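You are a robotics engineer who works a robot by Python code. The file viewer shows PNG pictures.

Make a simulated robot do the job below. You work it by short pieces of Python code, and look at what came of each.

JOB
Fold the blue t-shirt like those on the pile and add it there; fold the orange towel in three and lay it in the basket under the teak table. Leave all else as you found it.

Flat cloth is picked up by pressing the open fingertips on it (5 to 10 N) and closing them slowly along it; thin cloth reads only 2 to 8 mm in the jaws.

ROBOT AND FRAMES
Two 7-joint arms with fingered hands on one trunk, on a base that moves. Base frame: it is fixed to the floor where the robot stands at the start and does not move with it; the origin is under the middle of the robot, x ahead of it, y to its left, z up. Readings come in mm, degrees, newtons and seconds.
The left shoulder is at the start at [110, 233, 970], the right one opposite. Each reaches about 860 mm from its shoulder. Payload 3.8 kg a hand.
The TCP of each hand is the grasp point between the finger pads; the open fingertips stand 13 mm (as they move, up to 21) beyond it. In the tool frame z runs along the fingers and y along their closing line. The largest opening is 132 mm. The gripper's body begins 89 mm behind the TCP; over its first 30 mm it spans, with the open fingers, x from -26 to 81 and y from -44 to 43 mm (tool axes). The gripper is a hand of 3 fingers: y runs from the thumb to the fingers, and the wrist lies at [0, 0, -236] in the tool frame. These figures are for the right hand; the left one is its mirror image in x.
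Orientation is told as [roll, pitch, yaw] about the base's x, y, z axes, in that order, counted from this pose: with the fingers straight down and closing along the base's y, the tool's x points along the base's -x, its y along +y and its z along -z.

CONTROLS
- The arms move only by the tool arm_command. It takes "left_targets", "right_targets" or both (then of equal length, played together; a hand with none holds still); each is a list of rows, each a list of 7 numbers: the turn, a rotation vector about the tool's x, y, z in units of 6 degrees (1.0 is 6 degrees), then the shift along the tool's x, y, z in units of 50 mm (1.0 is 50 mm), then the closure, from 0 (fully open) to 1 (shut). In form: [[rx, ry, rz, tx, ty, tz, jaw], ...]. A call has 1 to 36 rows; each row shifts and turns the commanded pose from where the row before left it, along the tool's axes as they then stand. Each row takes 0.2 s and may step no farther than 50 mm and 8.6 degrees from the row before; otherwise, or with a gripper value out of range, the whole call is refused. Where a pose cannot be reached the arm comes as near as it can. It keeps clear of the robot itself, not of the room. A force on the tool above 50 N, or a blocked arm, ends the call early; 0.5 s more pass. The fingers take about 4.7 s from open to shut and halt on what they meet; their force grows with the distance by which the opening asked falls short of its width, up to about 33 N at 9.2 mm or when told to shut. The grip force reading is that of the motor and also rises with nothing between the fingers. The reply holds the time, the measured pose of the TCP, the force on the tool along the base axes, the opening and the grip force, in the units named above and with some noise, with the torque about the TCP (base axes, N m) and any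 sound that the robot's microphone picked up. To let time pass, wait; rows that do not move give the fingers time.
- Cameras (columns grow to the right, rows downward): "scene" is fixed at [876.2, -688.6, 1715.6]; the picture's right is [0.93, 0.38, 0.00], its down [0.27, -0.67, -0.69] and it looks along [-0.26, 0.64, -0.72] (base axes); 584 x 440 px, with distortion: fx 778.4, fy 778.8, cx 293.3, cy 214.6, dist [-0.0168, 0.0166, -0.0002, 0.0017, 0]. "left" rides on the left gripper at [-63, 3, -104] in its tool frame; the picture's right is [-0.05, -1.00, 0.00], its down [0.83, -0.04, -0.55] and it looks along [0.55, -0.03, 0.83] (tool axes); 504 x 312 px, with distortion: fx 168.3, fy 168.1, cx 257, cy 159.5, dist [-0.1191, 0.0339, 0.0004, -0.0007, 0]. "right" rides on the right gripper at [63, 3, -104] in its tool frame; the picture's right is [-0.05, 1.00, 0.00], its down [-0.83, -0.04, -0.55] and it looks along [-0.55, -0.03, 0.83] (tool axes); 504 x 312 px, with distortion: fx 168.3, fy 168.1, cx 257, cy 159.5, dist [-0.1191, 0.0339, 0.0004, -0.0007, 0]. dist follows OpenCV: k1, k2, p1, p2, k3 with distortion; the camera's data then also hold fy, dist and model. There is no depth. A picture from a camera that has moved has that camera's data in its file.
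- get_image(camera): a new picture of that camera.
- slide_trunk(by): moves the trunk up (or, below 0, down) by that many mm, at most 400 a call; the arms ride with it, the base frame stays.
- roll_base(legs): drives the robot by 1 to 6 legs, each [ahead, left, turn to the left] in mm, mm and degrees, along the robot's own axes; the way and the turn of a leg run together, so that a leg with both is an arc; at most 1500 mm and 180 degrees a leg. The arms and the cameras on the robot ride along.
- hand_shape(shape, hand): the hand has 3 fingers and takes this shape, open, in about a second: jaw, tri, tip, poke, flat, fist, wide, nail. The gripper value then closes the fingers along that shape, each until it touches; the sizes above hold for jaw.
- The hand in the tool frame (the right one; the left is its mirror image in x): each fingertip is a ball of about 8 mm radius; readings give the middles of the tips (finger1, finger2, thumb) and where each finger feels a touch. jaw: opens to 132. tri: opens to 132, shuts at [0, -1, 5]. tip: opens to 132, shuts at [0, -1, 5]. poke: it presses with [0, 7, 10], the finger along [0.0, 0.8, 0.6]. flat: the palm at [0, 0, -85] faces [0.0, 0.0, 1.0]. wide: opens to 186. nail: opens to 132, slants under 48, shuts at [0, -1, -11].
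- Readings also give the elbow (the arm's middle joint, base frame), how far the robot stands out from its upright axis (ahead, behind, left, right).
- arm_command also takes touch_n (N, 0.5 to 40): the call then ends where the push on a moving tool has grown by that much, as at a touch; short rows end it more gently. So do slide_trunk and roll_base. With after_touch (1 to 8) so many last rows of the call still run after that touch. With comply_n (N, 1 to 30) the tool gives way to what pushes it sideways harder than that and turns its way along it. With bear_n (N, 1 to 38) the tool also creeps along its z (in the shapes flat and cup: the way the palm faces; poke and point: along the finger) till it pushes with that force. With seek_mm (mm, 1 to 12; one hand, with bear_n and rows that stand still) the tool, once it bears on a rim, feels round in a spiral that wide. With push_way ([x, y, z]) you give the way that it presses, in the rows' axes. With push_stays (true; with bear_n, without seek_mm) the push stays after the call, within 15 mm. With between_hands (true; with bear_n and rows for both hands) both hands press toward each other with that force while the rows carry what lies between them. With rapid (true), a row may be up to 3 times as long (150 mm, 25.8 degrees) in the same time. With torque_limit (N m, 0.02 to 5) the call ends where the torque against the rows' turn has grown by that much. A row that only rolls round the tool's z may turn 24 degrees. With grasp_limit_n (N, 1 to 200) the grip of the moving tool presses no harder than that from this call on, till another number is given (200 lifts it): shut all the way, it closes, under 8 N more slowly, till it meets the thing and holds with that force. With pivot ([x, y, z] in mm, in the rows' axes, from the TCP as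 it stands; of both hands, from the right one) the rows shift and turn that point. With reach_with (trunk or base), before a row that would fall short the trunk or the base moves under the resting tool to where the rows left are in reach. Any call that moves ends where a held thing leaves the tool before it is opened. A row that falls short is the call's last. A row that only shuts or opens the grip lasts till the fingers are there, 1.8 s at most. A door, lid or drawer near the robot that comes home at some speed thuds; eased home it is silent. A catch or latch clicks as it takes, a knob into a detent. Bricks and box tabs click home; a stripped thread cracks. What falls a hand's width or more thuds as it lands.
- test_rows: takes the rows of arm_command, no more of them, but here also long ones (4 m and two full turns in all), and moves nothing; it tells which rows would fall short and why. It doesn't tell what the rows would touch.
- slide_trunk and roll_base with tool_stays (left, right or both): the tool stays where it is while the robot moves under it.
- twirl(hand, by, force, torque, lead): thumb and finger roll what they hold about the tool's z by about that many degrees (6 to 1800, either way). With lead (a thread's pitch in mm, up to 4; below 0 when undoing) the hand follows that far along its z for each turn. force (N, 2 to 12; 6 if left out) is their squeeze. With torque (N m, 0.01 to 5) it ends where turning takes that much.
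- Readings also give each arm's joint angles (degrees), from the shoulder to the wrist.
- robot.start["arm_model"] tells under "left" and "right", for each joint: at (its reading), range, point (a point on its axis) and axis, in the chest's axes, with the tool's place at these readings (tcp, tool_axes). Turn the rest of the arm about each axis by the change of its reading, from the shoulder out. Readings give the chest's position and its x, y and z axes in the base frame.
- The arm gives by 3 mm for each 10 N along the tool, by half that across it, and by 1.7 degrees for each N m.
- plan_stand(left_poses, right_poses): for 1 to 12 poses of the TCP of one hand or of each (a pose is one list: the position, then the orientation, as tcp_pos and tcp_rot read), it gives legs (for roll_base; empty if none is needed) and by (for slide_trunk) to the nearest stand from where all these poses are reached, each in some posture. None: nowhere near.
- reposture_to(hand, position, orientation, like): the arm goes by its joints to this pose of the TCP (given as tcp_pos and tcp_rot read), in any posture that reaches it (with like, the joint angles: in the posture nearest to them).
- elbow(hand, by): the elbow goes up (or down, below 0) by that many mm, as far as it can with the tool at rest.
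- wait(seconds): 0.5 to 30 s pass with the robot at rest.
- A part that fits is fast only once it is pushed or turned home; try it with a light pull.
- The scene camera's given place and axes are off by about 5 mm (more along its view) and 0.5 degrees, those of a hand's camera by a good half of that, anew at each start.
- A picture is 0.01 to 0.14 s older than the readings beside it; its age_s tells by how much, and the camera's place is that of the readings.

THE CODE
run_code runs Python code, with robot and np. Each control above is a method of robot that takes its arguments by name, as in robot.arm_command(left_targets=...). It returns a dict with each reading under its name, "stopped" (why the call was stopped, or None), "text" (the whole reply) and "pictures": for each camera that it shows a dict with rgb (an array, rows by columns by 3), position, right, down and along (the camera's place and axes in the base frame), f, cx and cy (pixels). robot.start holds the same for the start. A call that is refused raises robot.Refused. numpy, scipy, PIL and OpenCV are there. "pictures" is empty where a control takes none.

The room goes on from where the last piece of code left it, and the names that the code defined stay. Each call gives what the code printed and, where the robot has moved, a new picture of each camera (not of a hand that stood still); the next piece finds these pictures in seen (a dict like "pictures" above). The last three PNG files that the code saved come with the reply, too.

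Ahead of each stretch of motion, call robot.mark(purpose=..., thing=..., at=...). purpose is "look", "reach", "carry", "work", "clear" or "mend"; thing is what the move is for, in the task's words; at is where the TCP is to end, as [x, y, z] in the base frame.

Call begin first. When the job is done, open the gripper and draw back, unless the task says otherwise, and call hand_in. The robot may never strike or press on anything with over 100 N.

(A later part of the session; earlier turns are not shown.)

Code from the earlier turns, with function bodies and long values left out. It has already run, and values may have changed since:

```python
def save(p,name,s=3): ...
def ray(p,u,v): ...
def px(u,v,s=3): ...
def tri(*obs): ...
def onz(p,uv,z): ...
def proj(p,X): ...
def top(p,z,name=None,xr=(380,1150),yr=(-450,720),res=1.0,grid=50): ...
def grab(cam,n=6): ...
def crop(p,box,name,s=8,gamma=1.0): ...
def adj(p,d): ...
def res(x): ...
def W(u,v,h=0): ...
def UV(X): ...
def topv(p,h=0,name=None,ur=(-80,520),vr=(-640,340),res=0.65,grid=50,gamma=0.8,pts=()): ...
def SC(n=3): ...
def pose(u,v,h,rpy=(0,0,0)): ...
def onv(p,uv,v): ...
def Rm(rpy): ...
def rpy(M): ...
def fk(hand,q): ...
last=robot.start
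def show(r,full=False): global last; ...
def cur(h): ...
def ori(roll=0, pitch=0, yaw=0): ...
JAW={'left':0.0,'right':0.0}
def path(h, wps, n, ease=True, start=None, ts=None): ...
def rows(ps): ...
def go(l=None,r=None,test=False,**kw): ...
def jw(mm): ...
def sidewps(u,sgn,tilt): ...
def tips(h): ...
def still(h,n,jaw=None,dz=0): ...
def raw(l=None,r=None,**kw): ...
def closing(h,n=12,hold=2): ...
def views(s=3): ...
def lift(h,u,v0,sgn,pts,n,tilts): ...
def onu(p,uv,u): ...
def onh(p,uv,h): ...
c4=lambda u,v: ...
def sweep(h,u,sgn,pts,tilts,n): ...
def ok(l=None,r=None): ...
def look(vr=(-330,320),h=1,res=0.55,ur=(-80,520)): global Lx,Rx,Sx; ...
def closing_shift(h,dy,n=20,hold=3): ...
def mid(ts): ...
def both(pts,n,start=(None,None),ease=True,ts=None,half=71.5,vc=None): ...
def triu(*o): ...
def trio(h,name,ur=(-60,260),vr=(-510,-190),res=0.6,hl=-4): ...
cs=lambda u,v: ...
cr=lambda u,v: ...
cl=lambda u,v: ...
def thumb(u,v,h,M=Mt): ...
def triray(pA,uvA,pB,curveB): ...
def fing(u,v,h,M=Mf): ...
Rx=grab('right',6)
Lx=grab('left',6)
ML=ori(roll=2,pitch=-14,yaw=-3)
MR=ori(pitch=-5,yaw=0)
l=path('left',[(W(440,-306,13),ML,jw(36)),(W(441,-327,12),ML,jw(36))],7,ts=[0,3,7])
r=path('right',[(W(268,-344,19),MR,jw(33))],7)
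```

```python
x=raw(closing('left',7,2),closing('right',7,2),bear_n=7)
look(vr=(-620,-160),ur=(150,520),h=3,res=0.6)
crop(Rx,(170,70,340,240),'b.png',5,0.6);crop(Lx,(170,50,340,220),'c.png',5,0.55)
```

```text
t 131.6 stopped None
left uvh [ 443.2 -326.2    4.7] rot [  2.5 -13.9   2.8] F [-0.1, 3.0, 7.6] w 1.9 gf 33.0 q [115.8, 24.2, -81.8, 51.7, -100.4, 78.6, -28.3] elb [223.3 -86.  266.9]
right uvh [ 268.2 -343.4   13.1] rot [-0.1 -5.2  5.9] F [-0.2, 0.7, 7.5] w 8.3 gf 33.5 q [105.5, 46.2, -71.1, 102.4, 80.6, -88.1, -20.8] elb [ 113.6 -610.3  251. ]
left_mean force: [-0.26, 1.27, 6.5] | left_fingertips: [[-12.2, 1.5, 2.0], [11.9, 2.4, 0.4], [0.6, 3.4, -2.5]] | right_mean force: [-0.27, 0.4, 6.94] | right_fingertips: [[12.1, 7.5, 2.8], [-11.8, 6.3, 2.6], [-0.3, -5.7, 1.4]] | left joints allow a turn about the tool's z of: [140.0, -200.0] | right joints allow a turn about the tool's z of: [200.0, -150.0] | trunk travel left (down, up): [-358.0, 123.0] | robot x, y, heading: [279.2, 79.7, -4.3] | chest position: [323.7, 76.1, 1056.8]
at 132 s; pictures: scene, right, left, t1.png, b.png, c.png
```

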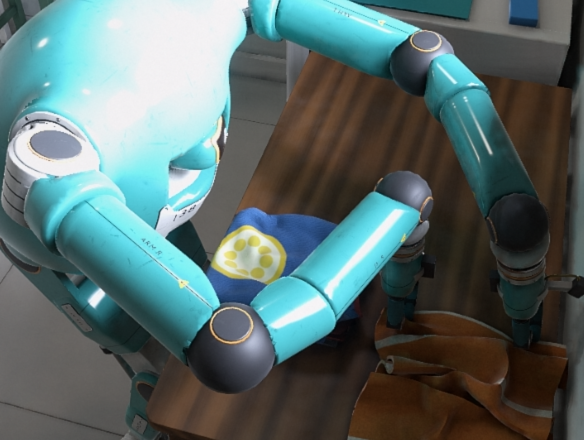

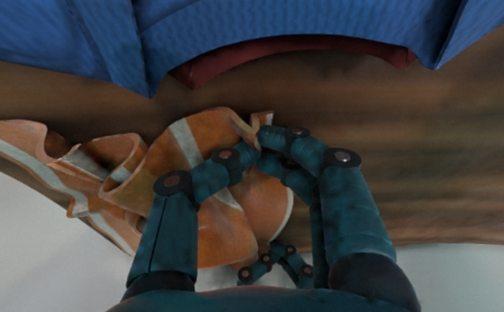

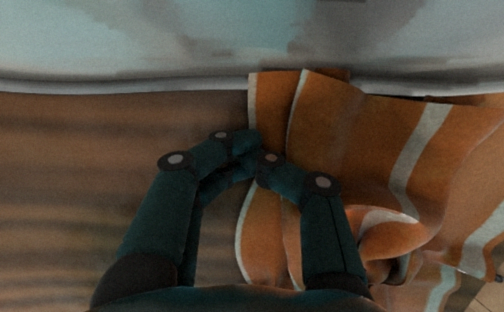

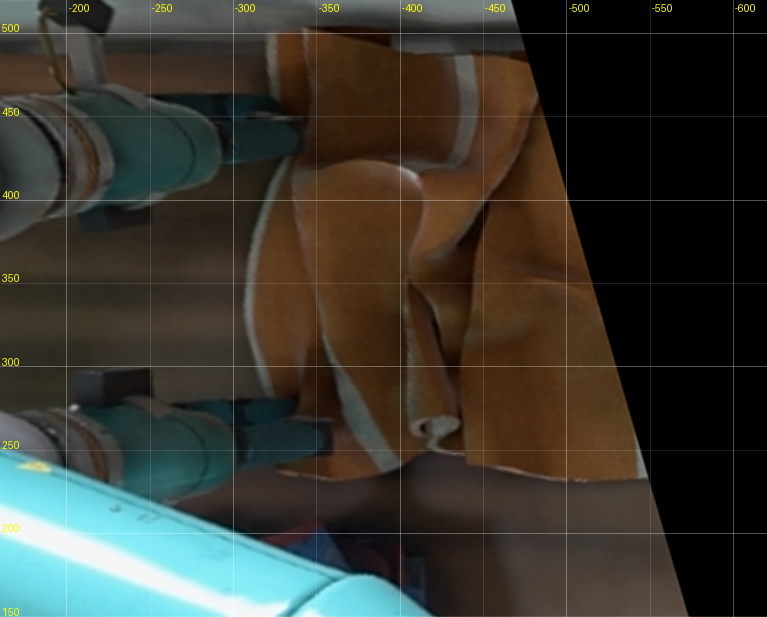

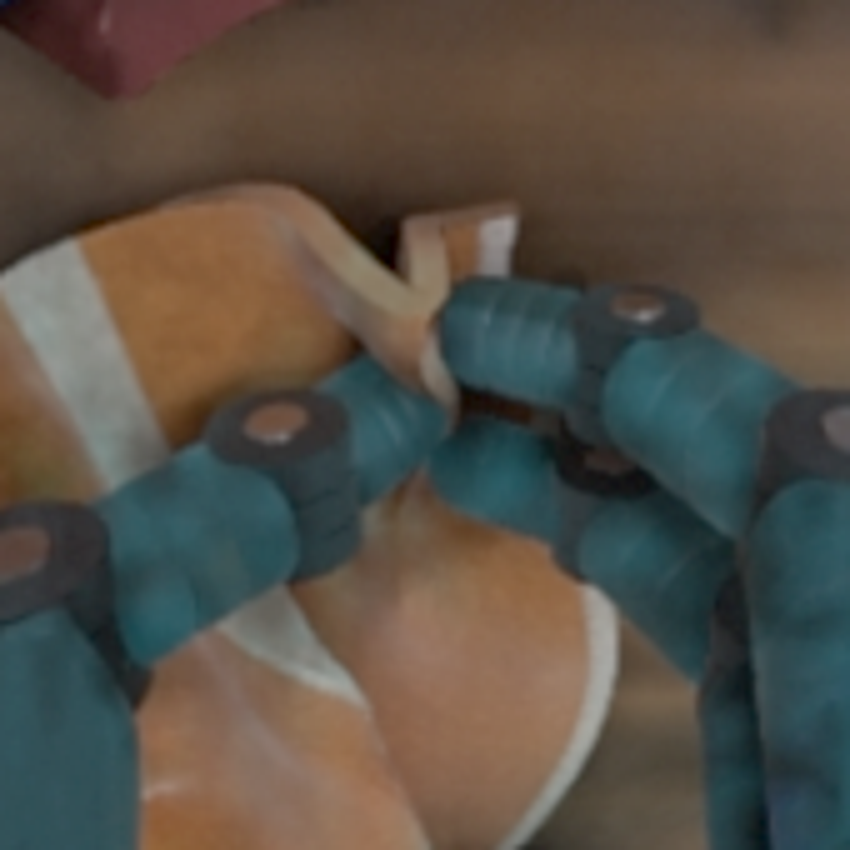

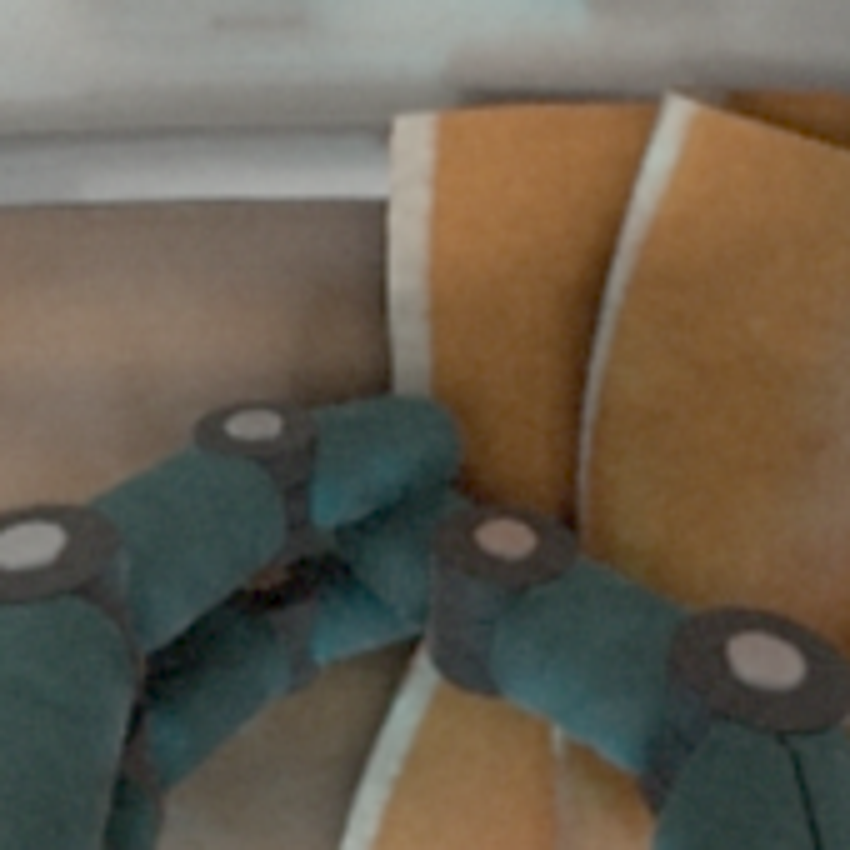

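```python
robot.mark(purpose='mend',thing='orange towel',at=list(W(424,-340,10)))
ML=ori(roll=1.5,pitch=-5,yaw=0)
l=path('left',[(W(440,-326,14),ori(roll=2,pitch=-13,yaw=-2),jw(8)),(W(424,-330,15),ML,jw(33))],11,ts=[0,3,11])
r=path('right',[(W(268,-343,18),MR,1),(W(243,-335,19),MR,1)],11,ts=[0,3,11])
if ok(l,r):
    x=go(l,r,touch_n=8);look(vr=(-620,-160),ur=(150,520),h=3,res=0.6)
    topv(Lx,-3,'t1.png',ur=(350,520),vr=(-420,-260),res=0.2,pts=tips('left'),gamma=0.55,grid=10)
    print(tips('left'),tips('right'))
```

```text
t 134.2 stopped None
left uvh [ 424.6 -330.5   11.5] rot [ 1.7 -5.3  6. ] F [0.1, 0.3, 0.3] w 32.3 gf 0.1 q [116.5, 21.0, -78.8, 43.2, -93.8, 84.5, -32.1] elb [ 217.4 -103.4  267. ]
right uvh [ 243.6 -336.8   15.3] rot [-0.2 -5.1  5.9] F [0.8, 0.0, 0.5] w 7.8 gf 33.4 q [105.3, 46.6, -70.9, 108.0, 80.4, -89.3, -15.9] elb [ 112.  -613.3  251.1]
left_fingertips: [[-11.7, 23.7, 4.8], [11.9, 24.1, 6.2], [-0.7, -23.8, 4.5]] | right_fingertips: [[12.1, 7.5, 2.8], [-12.0, 6.0, 3.0], [-0.3, -5.7, 1.4]] | left joints allow a turn about the tool's z of: [140.0, -200.0] | right joints allow a turn about the tool's z of: [190.0, -150.0] | trunk travel left (down, up): [-358.0, 123.0] | robot x, y, heading: [279.2, 79.7, -4.3] | chest position: [324.4, 75.7, 1056.9]
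[array([ 436.6, -306.7,    8.5]), array([ 413.3, -306.3,    4.9]), array([ 425.8, -354.2,    6.4])] [array([ 231.8, -329.3,   11.4]), array([ 255.8, -330.8,   13.4]), array([ 244. , -342.5,   14. ])]
at 134 s; pictures: scene, right, left, b.png, c.png, t1.png
```

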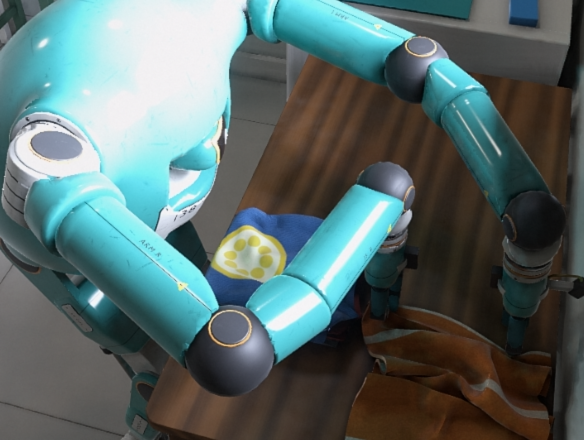

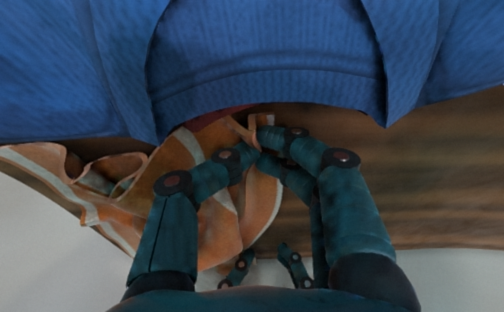

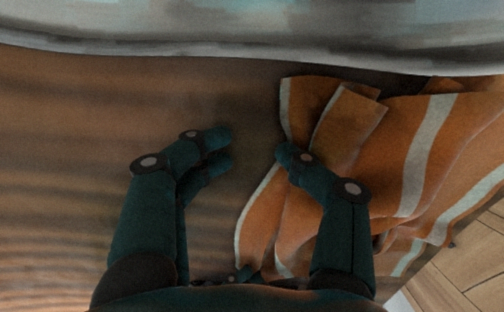

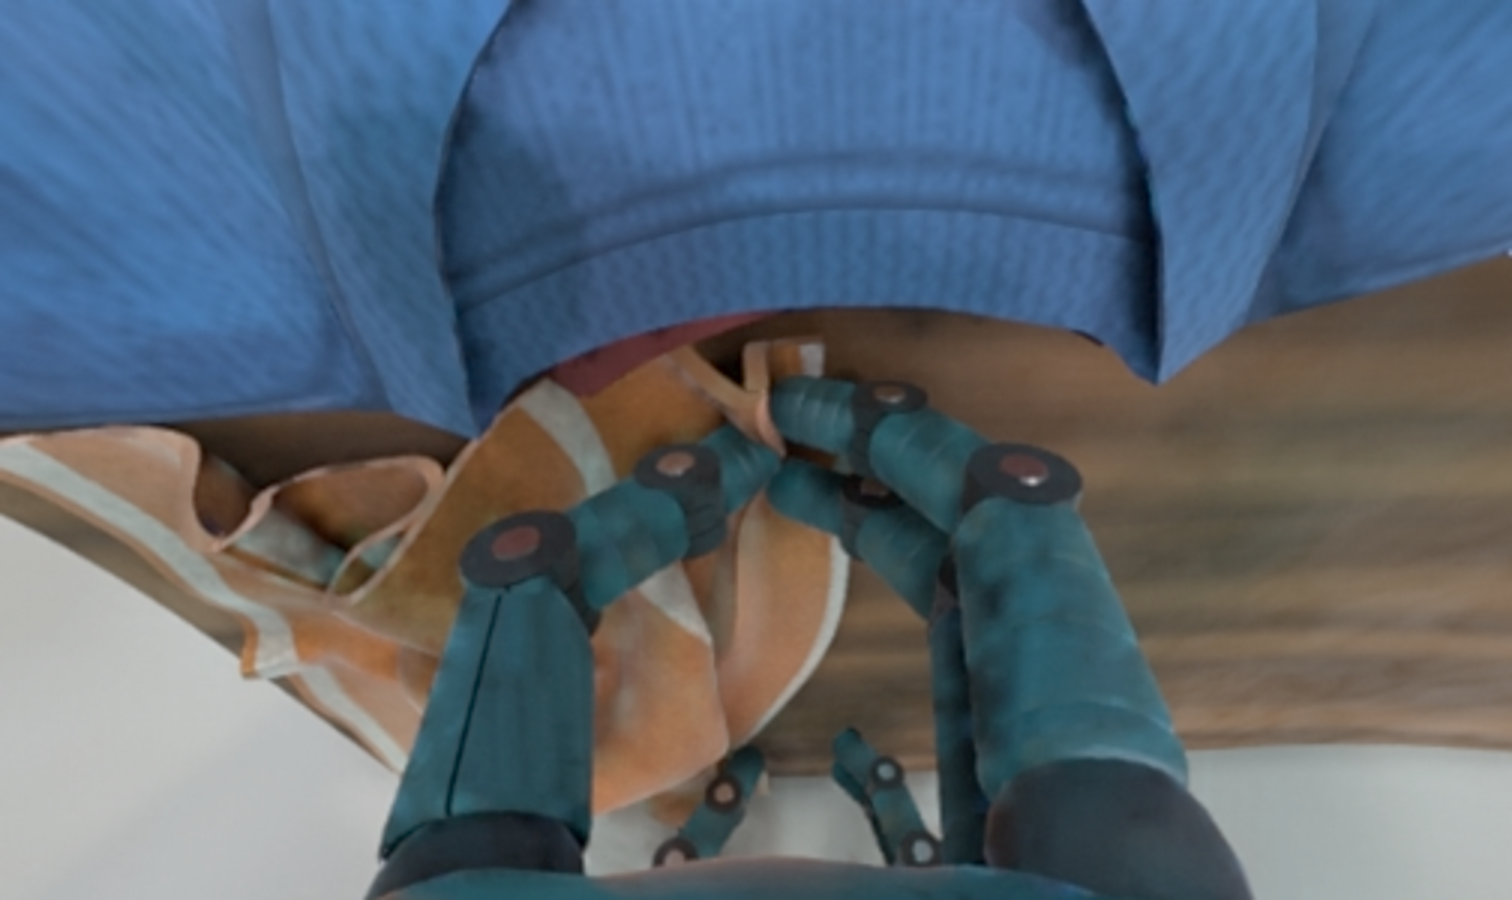

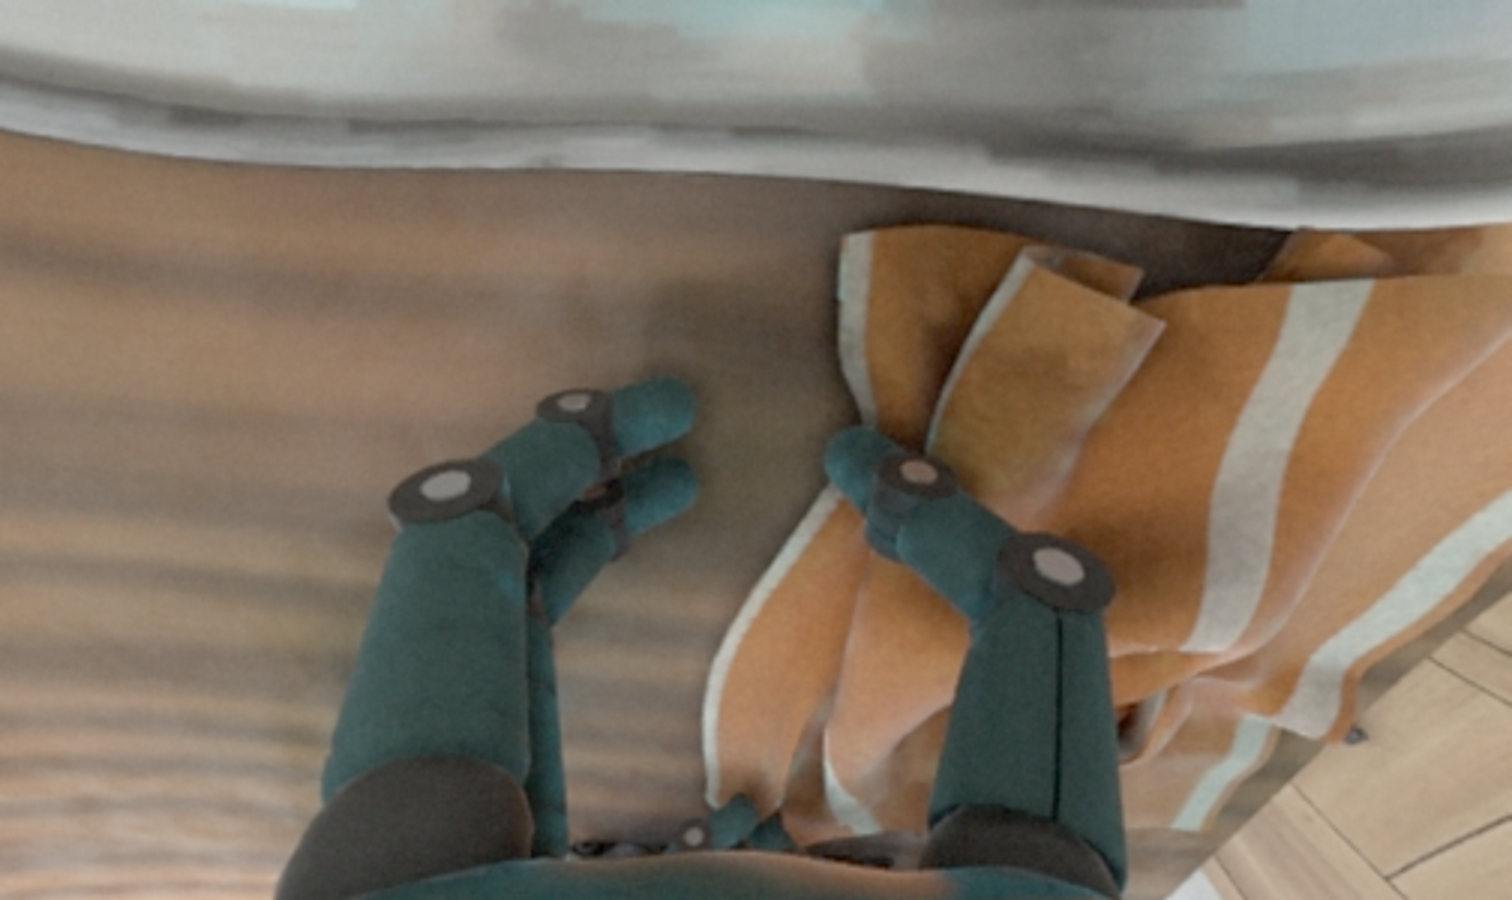

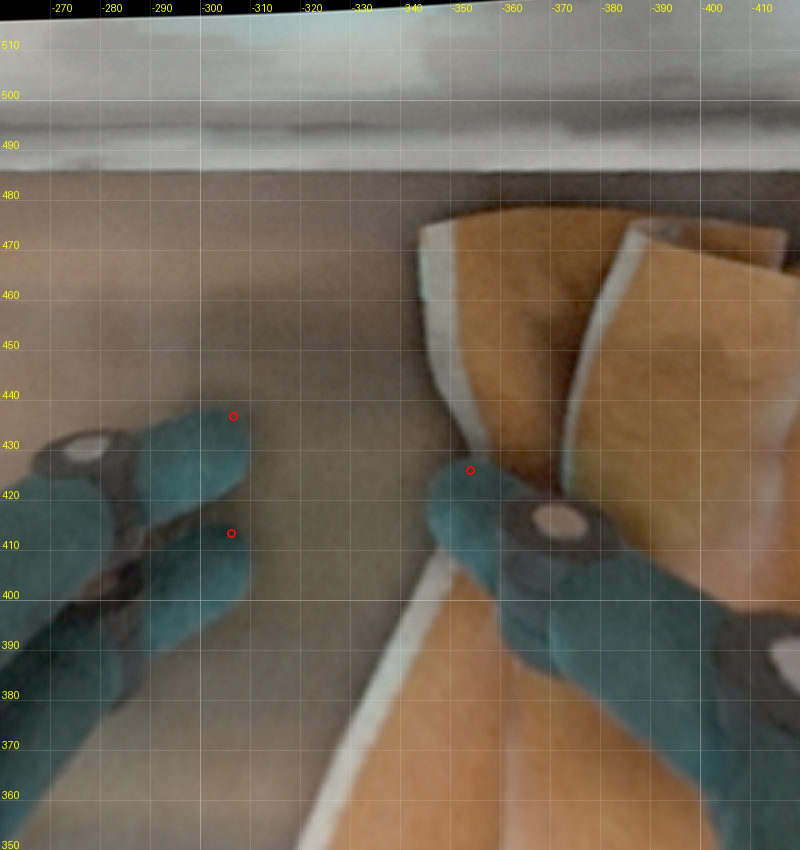

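```python
look(vr=(-640,-60),h=5,res=0.55,ur=(100,520))
print(UV(cur('left')[0]),UV(cur('right')[0]),last['left_tcp_rot'],last['right_tcp_rot'])
print(np.round(tips('left')),np.round(tips('right')))
print(last['text'])
```

```text
[ 424.6 -330.5   11.5] [ 243.6 -336.8   15.3] [1.7, -5.3, 6.0] [-0.2, -5.1, 5.9]
[[ 437. -307.    8.]
 [ 413. -306.    5.]
 [ 426. -354.    6.]] [[ 232. -329.   11.]
 [ 256. -331.   13.]
 [ 244. -342.   14.]]
clock: 134.2
left_tcp_pos: [932.5, 26.6, 794.5]
left_tcp_rot: [1.7, -5.3, 6.0]
left_ft_force: [0.1, 0.3, 0.3]
left_torque: [-0.03, 0.04, -0.01]
left_width: 32.3
left_gripper_force: 0.1
left_shape: jaw
left_fingertips: [[-11.7, 23.7, 4.8], [11.9, 24.1, 6.2], [-0.7, -23.8, 4.5]]
left_joint angles: [116.5, 21.0, -78.8, 43.2, -93.8, 84.5, -32.1]
left_elbow: [702.9, 231.1, 1050.0]
right_tcp_pos: [753.1, 1.7, 798.3]
right_tcp_rot: [-0.2, -5.1, 5.9]
right_ft_force: [0.8, 0.0, 0.5]
right_torque: [0.02, 0.01, -0.01]
right_width: 7.8
right_gripper_force: 33.4
right_shape: jaw
right_fingertips: [[12.1, 7.5, 2.8], [-12.0, 6.0, 3.0], [-0.3, -5.7, 1.4]]
right_joint angles: [105.3, 46.6, -70.9, 108.0, 80.4, -89.3, -15.9]
right_elbow: [650.8, -286.9, 1034.1]
left joints allow a turn about the tool's z of: [140.0, -200.0]
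right joints allow a turn about the tool's z of: [190.0, -150.0]
trunk travel left (down, up): [-358.0, 123.0]
robot x, y, heading: [279.2, 79.7, -4.3]
stands out: [730.0, 280.0, 300.0, 390.0]
chest position: [324.4, 75.7, 1056.9]
chest axes: [[0.8772, -0.065, -0.4757], [0.0739, 0.9973, 0.0001], [0.4744, -0.0352, 0.8796]]
at 134 s; pictures: t1.png, b.png, c.png
```

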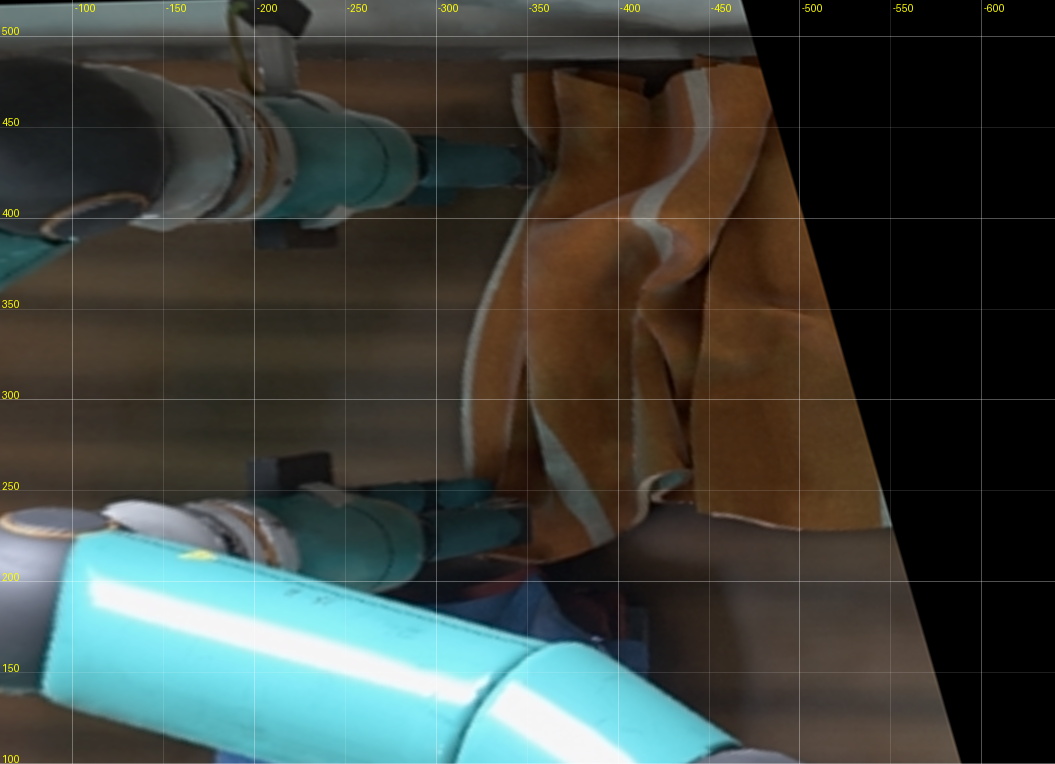

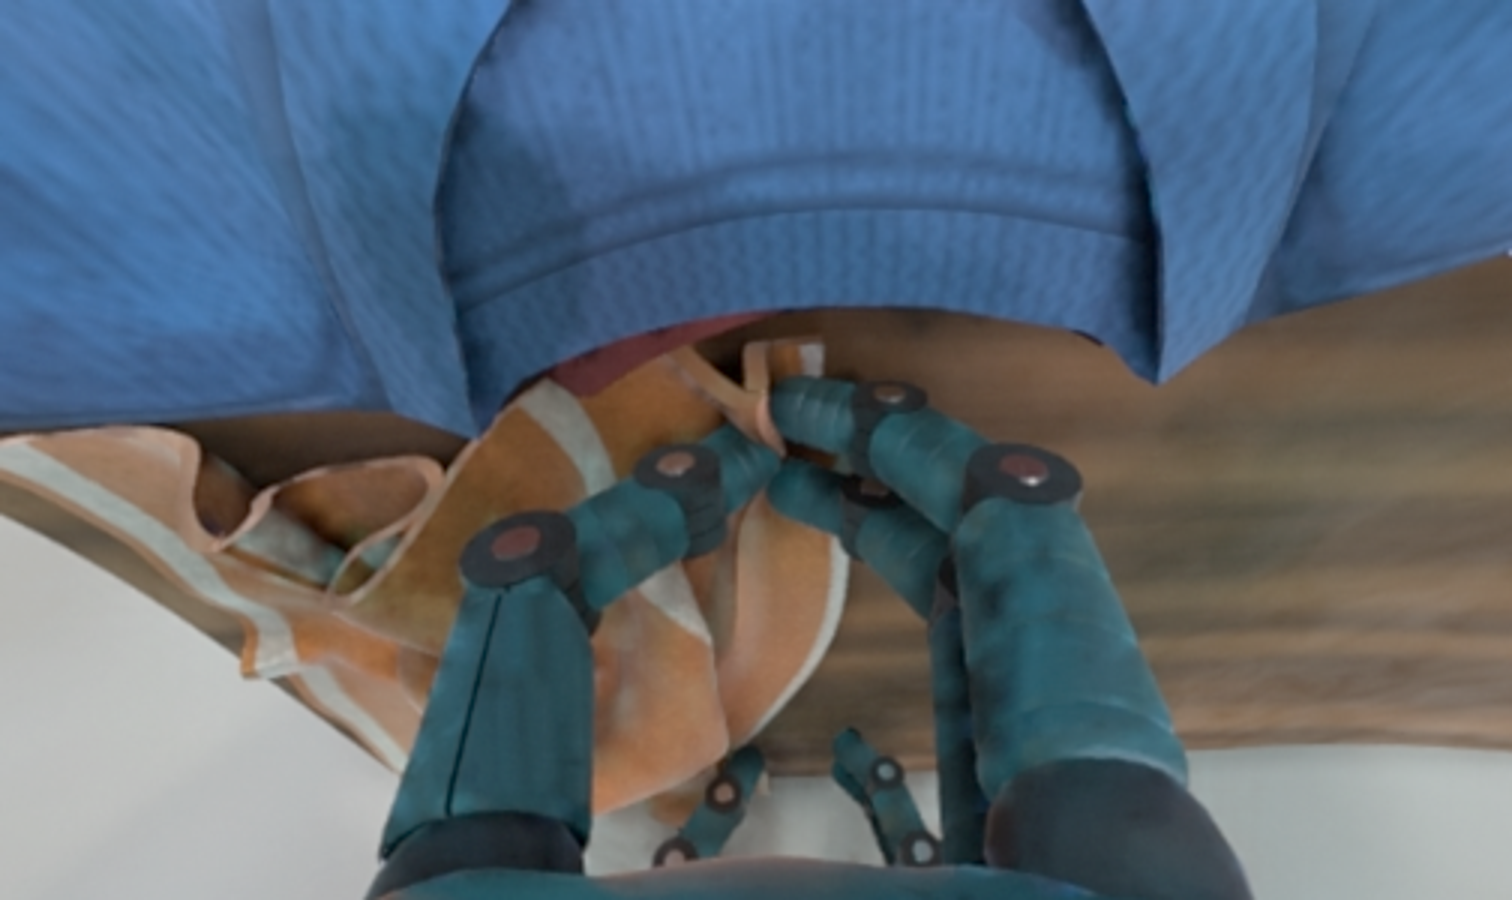

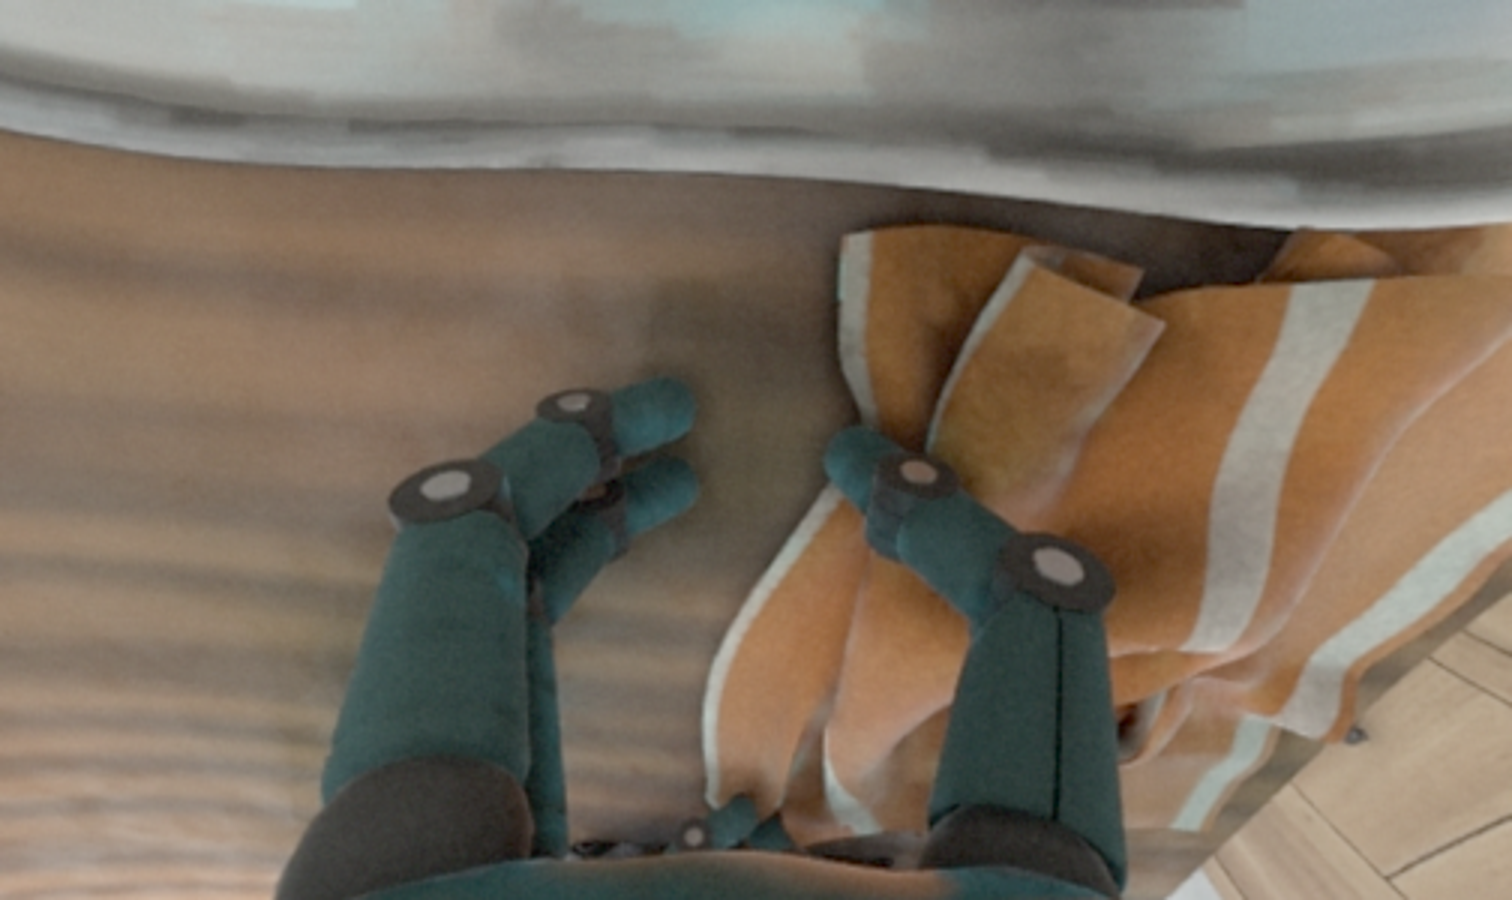

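```python
robot.mark(purpose="mend",thing="orange towel",at=[float(x) for x in W(428,-356,24)])
ML=ori(roll=-12,pitch=-6)
l=path('left',[(W(425,-331,22),ori(roll=-2,pitch=-5),jw(26)),(W(428,-354,26),ML,jw(14))],6)
if ok(l): r=go(l)
look(vr=(-520,-220),h=5,res=0.35,ur=(200,520))
print(np.round(tips('left')),last['left_width'],last['left_ft_force'])
```

```text
t 135.9 stopped None
left uvh [ 427.5 -353.9   26. ] rot [-12.3  -5.8   6.4] F [0.1, 0.0, -0.2] w 13.0 gf 0.1 q [113.3, 28.2, -73.1, 53.6, -91.8, 75.4, -30.4] elb [228.9 -61.4 262.9]
right uvh [ 243.6 -336.8   15.2] rot [-0.2 -5.1  5.9] F [0.4, 0.1, 0.5] w 7.8 gf 32.9 q [105.3, 46.6, -70.9, 107.9, 80.5, -89.3, -15.9] elb [ 112.  -613.3  251.1]
left_fingertips: [[-12.2, 14.5, 5.1], [11.9, 12.7, 5.1], [-0.3, -12.7, 3.4]] | right_fingertips: [[12.1, 7.5, 2.8], [-12.0, 6.0, 3.0], [-0.3, -5.7, 1.4]] | left joints allow a turn about the tool's z of: [140.0, -200.0] | trunk travel left (down, up): [-358.0, 123.0] | robot x, y, heading: [279.2, 79.7, -4.3] | chest position: [324.4, 75.8, 1056.9]
[[ 440. -341.   19.]
 [ 416. -343.   17.]
 [ 428. -367.   25.]] 13.0 [0.1, 0.0, -0.2]
at 136 s; pictures: scene, left, t1.png, b.png, c.png
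```

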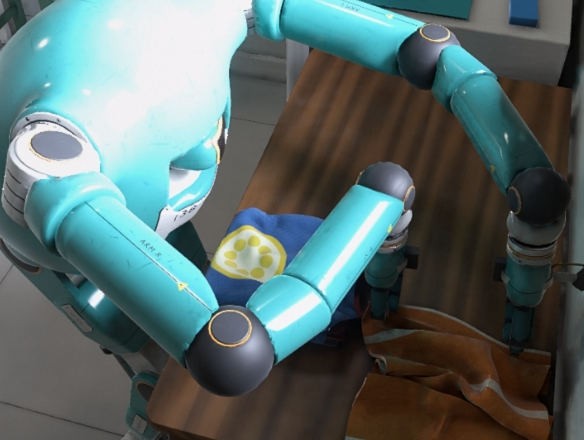

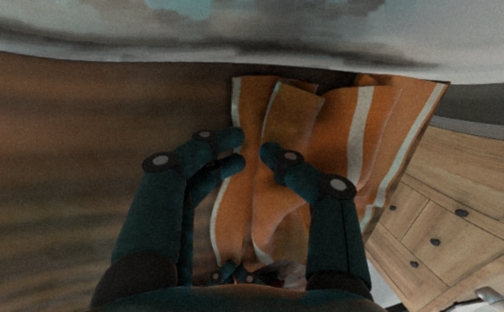

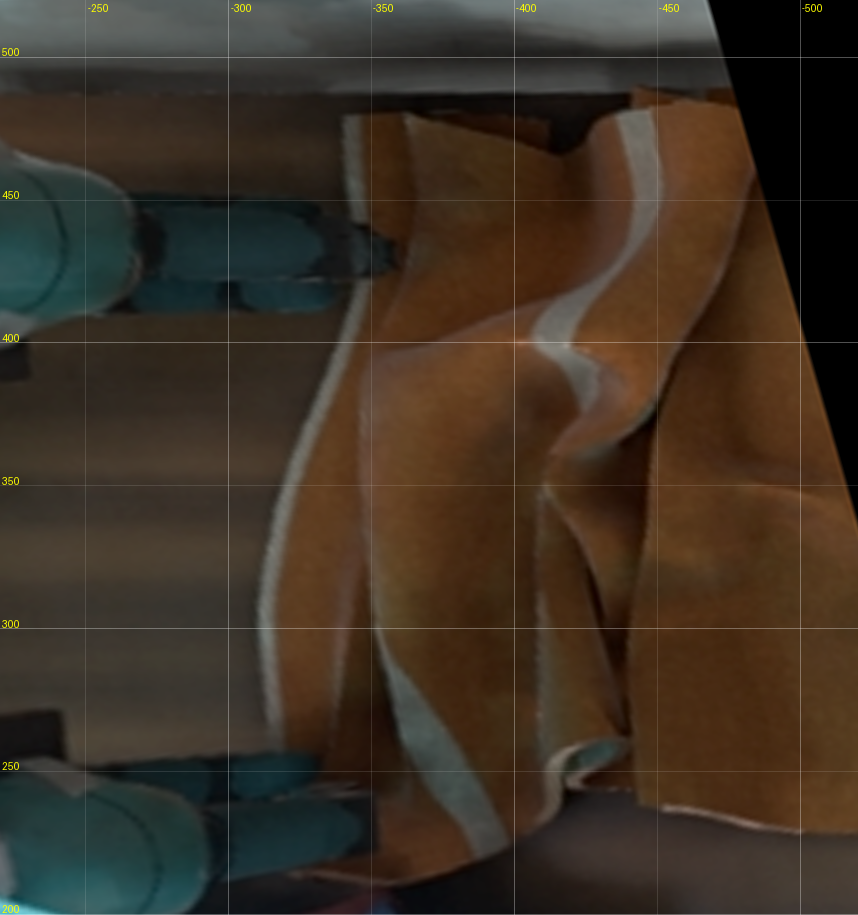

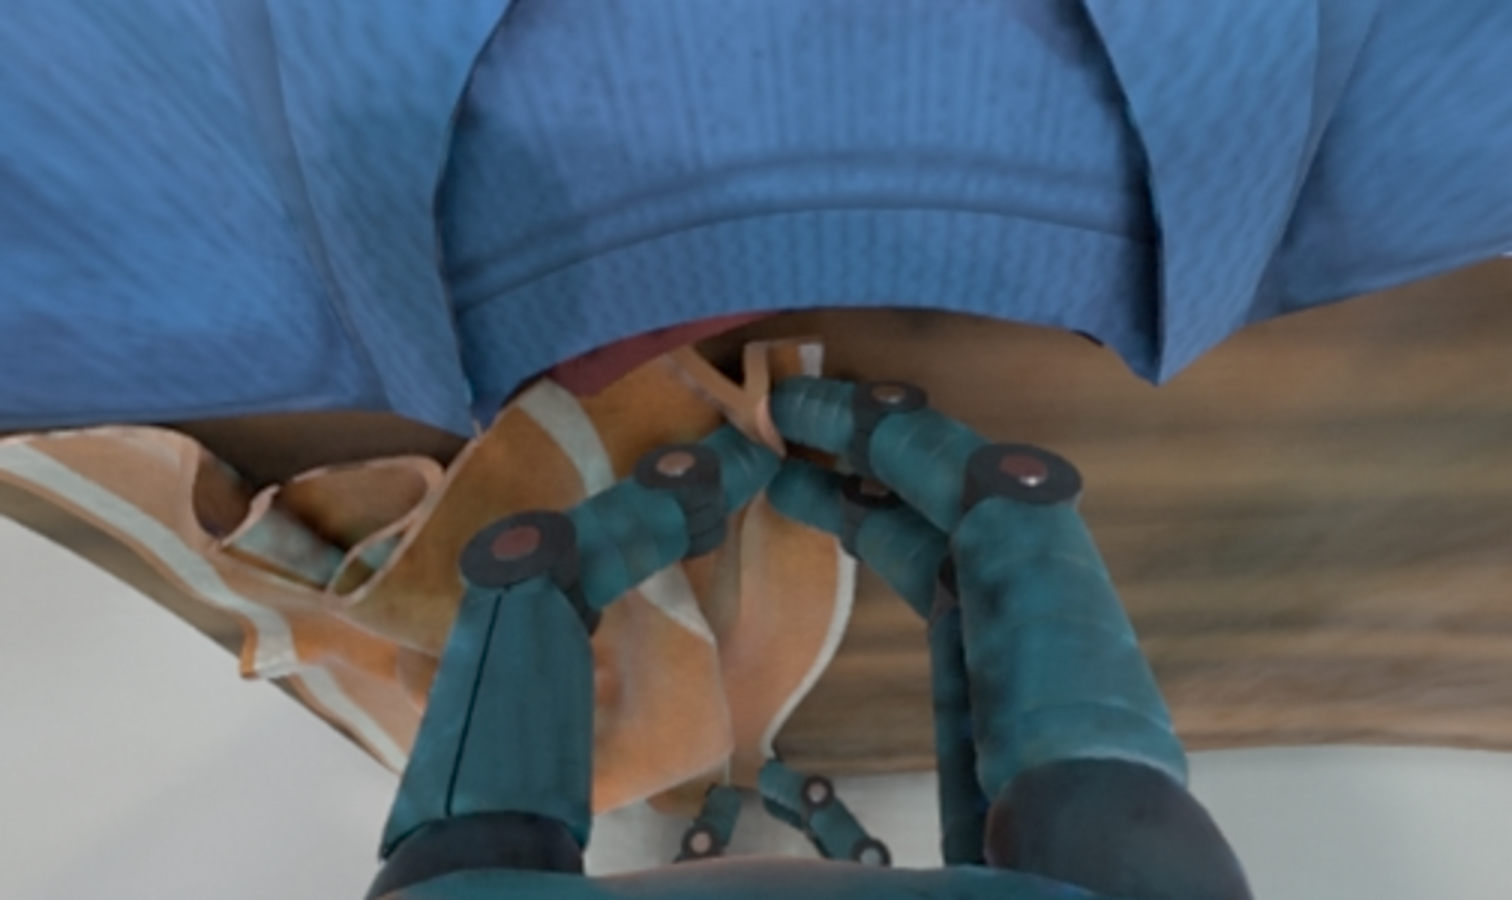

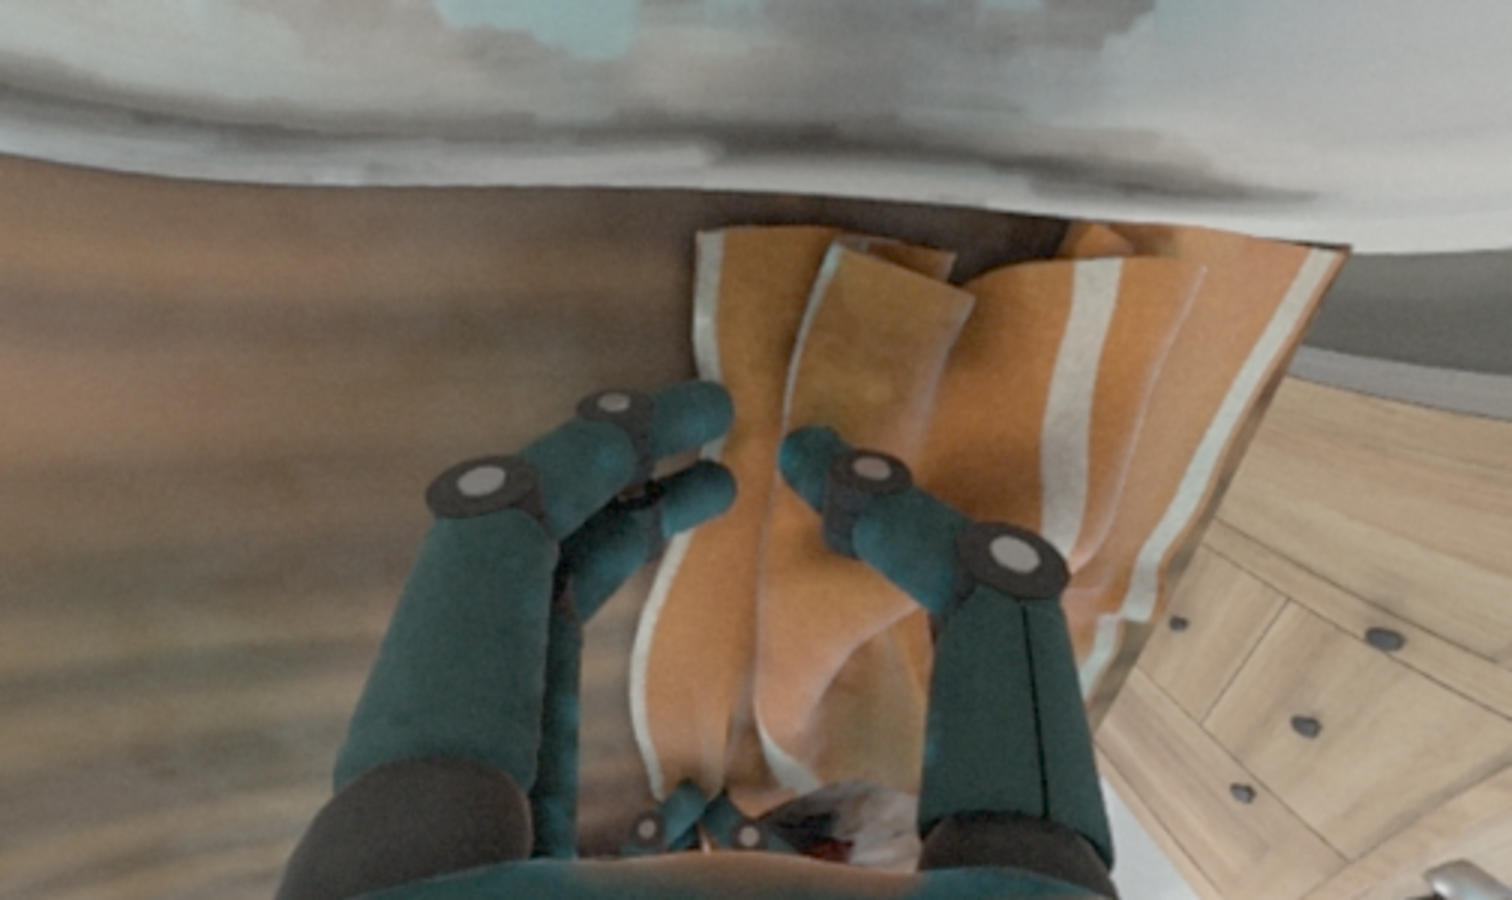

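```python
for nm,pts_,hh in (('edge',[(697,233),(694,320),(700,375),(700,450),(670,540),(645,600),(630,690)],-2),('lip',[(835,243),(800,320),(785,410),(775,490),(758,580),(753,690)],6)):
    for q in pts_: print(nm,q,np.round(onh(Lx,px(*q),hh)))
topv(Lx,-2,'t1.png',vr=(-470,-270),ur=(330,510),res=0.2,grid=10,pts=[t for t in tips('left')]);
```

```text
edge (697, 233) [ 476. -340.   -2.]
edge (694, 320) [ 455. -339.   -2.]
edge (700, 375) [ 440. -340.   -2.]
edge (700, 450) [ 417. -340.   -2.]
edge (670, 540) [ 387. -329.   -2.]
edge (645, 600) [ 363. -319.   -2.]
edge (630, 690) [ 318. -310.   -2.]
lip (835, 243) [ 475. -373.    6.]
lip (800, 320) [ 456. -365.    6.]
lip (785, 410) [ 432. -363.    6.]
lip (775, 490) [ 407. -361.    6.]
lip (758, 580) [ 373. -357.    6.]
lip (753, 690) [ 318. -356.    6.]
at 136 s; pictures: t1.png
```

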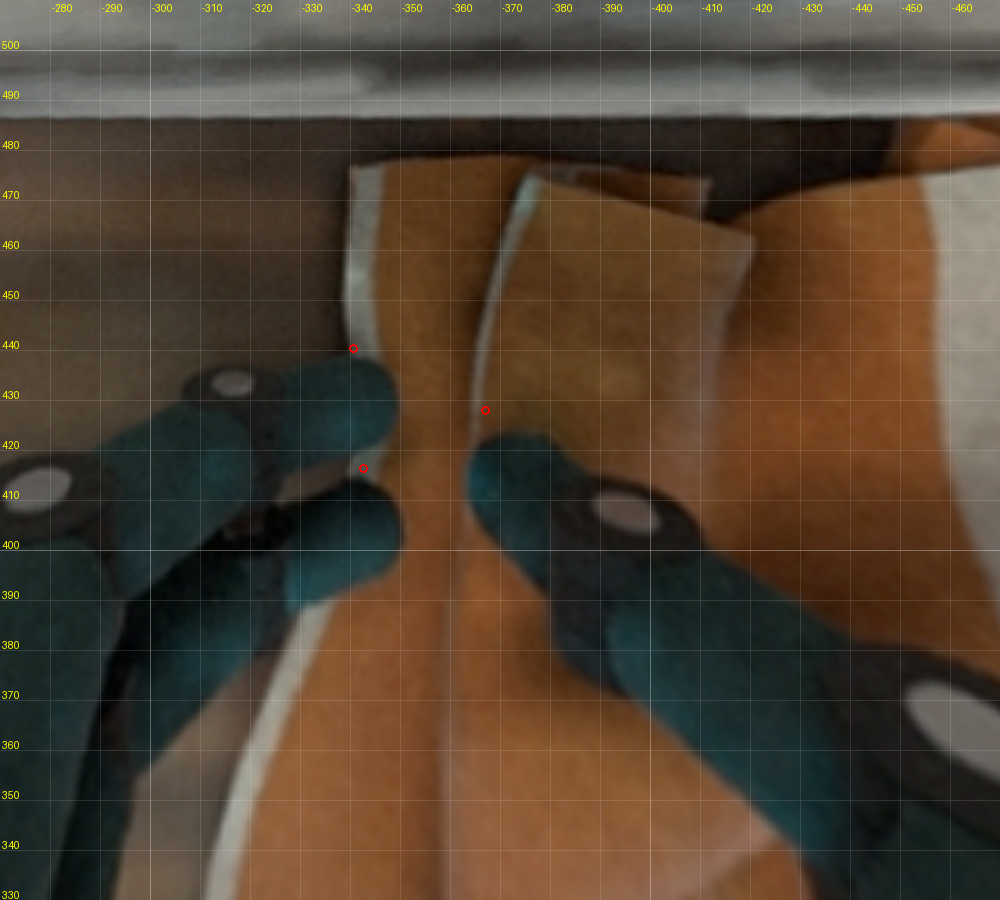

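```python
robot.mark(purpose="work",thing="orange towel",at=[float(x) for x in W(427,-338,14)])
l=path('left',[(W(428.5,-358.5,17),ML,JAW['left'])],2)
rr=rows(l)+still('left',3,dz=3)
r=raw(rr,bear_n=4)
print(np.round(tips('left')),last['left_width'],last['left_ft_force'])
Lx=grab('left',3);crop(Lx,(130,40,400,260),'c.png',5,0.6)
```

```text
t 137.2 stopped None
left uvh [ 429.4 -360.4   11.4] rot [-11.7  -6.    5.7] F [-1.3, 1.2, 4.8] w 13.8 gf 0.1 q [112.8, 25.6, -73.8, 50.0, -92.3, 74.5, -32.3] elb [225.5 -74.3 256.2]
right uvh [ 243.2 -336.4   15.5] rot [-0.3 -5.1  5.9] F [0.6, 0.0, 0.2] w 7.8 gf 33.1 q [105.3, 46.6, -70.9, 107.9, 80.5, -89.3, -15.9] elb [ 112.  -613.3  251.1]
left_fingertips: [[-11.6, 15.3, 5.9], [11.8, 13.8, 4.5], [0.2, -15.6, 3.3]] | right_fingertips: [[12.1, 7.5, 2.8], [-12.0, 6.0, 3.0], [-0.3, -5.7, 1.4]] | left joints allow a turn about the tool's z of: [140.0, -200.0] | trunk travel left (down, up): [-358.0, 123.0] | robot x, y, heading: [279.2, 79.7, -4.3] | chest position: [324.0, 75.9, 1056.9]
[[ 442. -347.    4.]
 [ 418. -348.    3.]
 [ 429. -376.   11.]] 13.8 [-1.3, 1.2, 4.8]
at 137 s; pictures: scene, left, c.png
```

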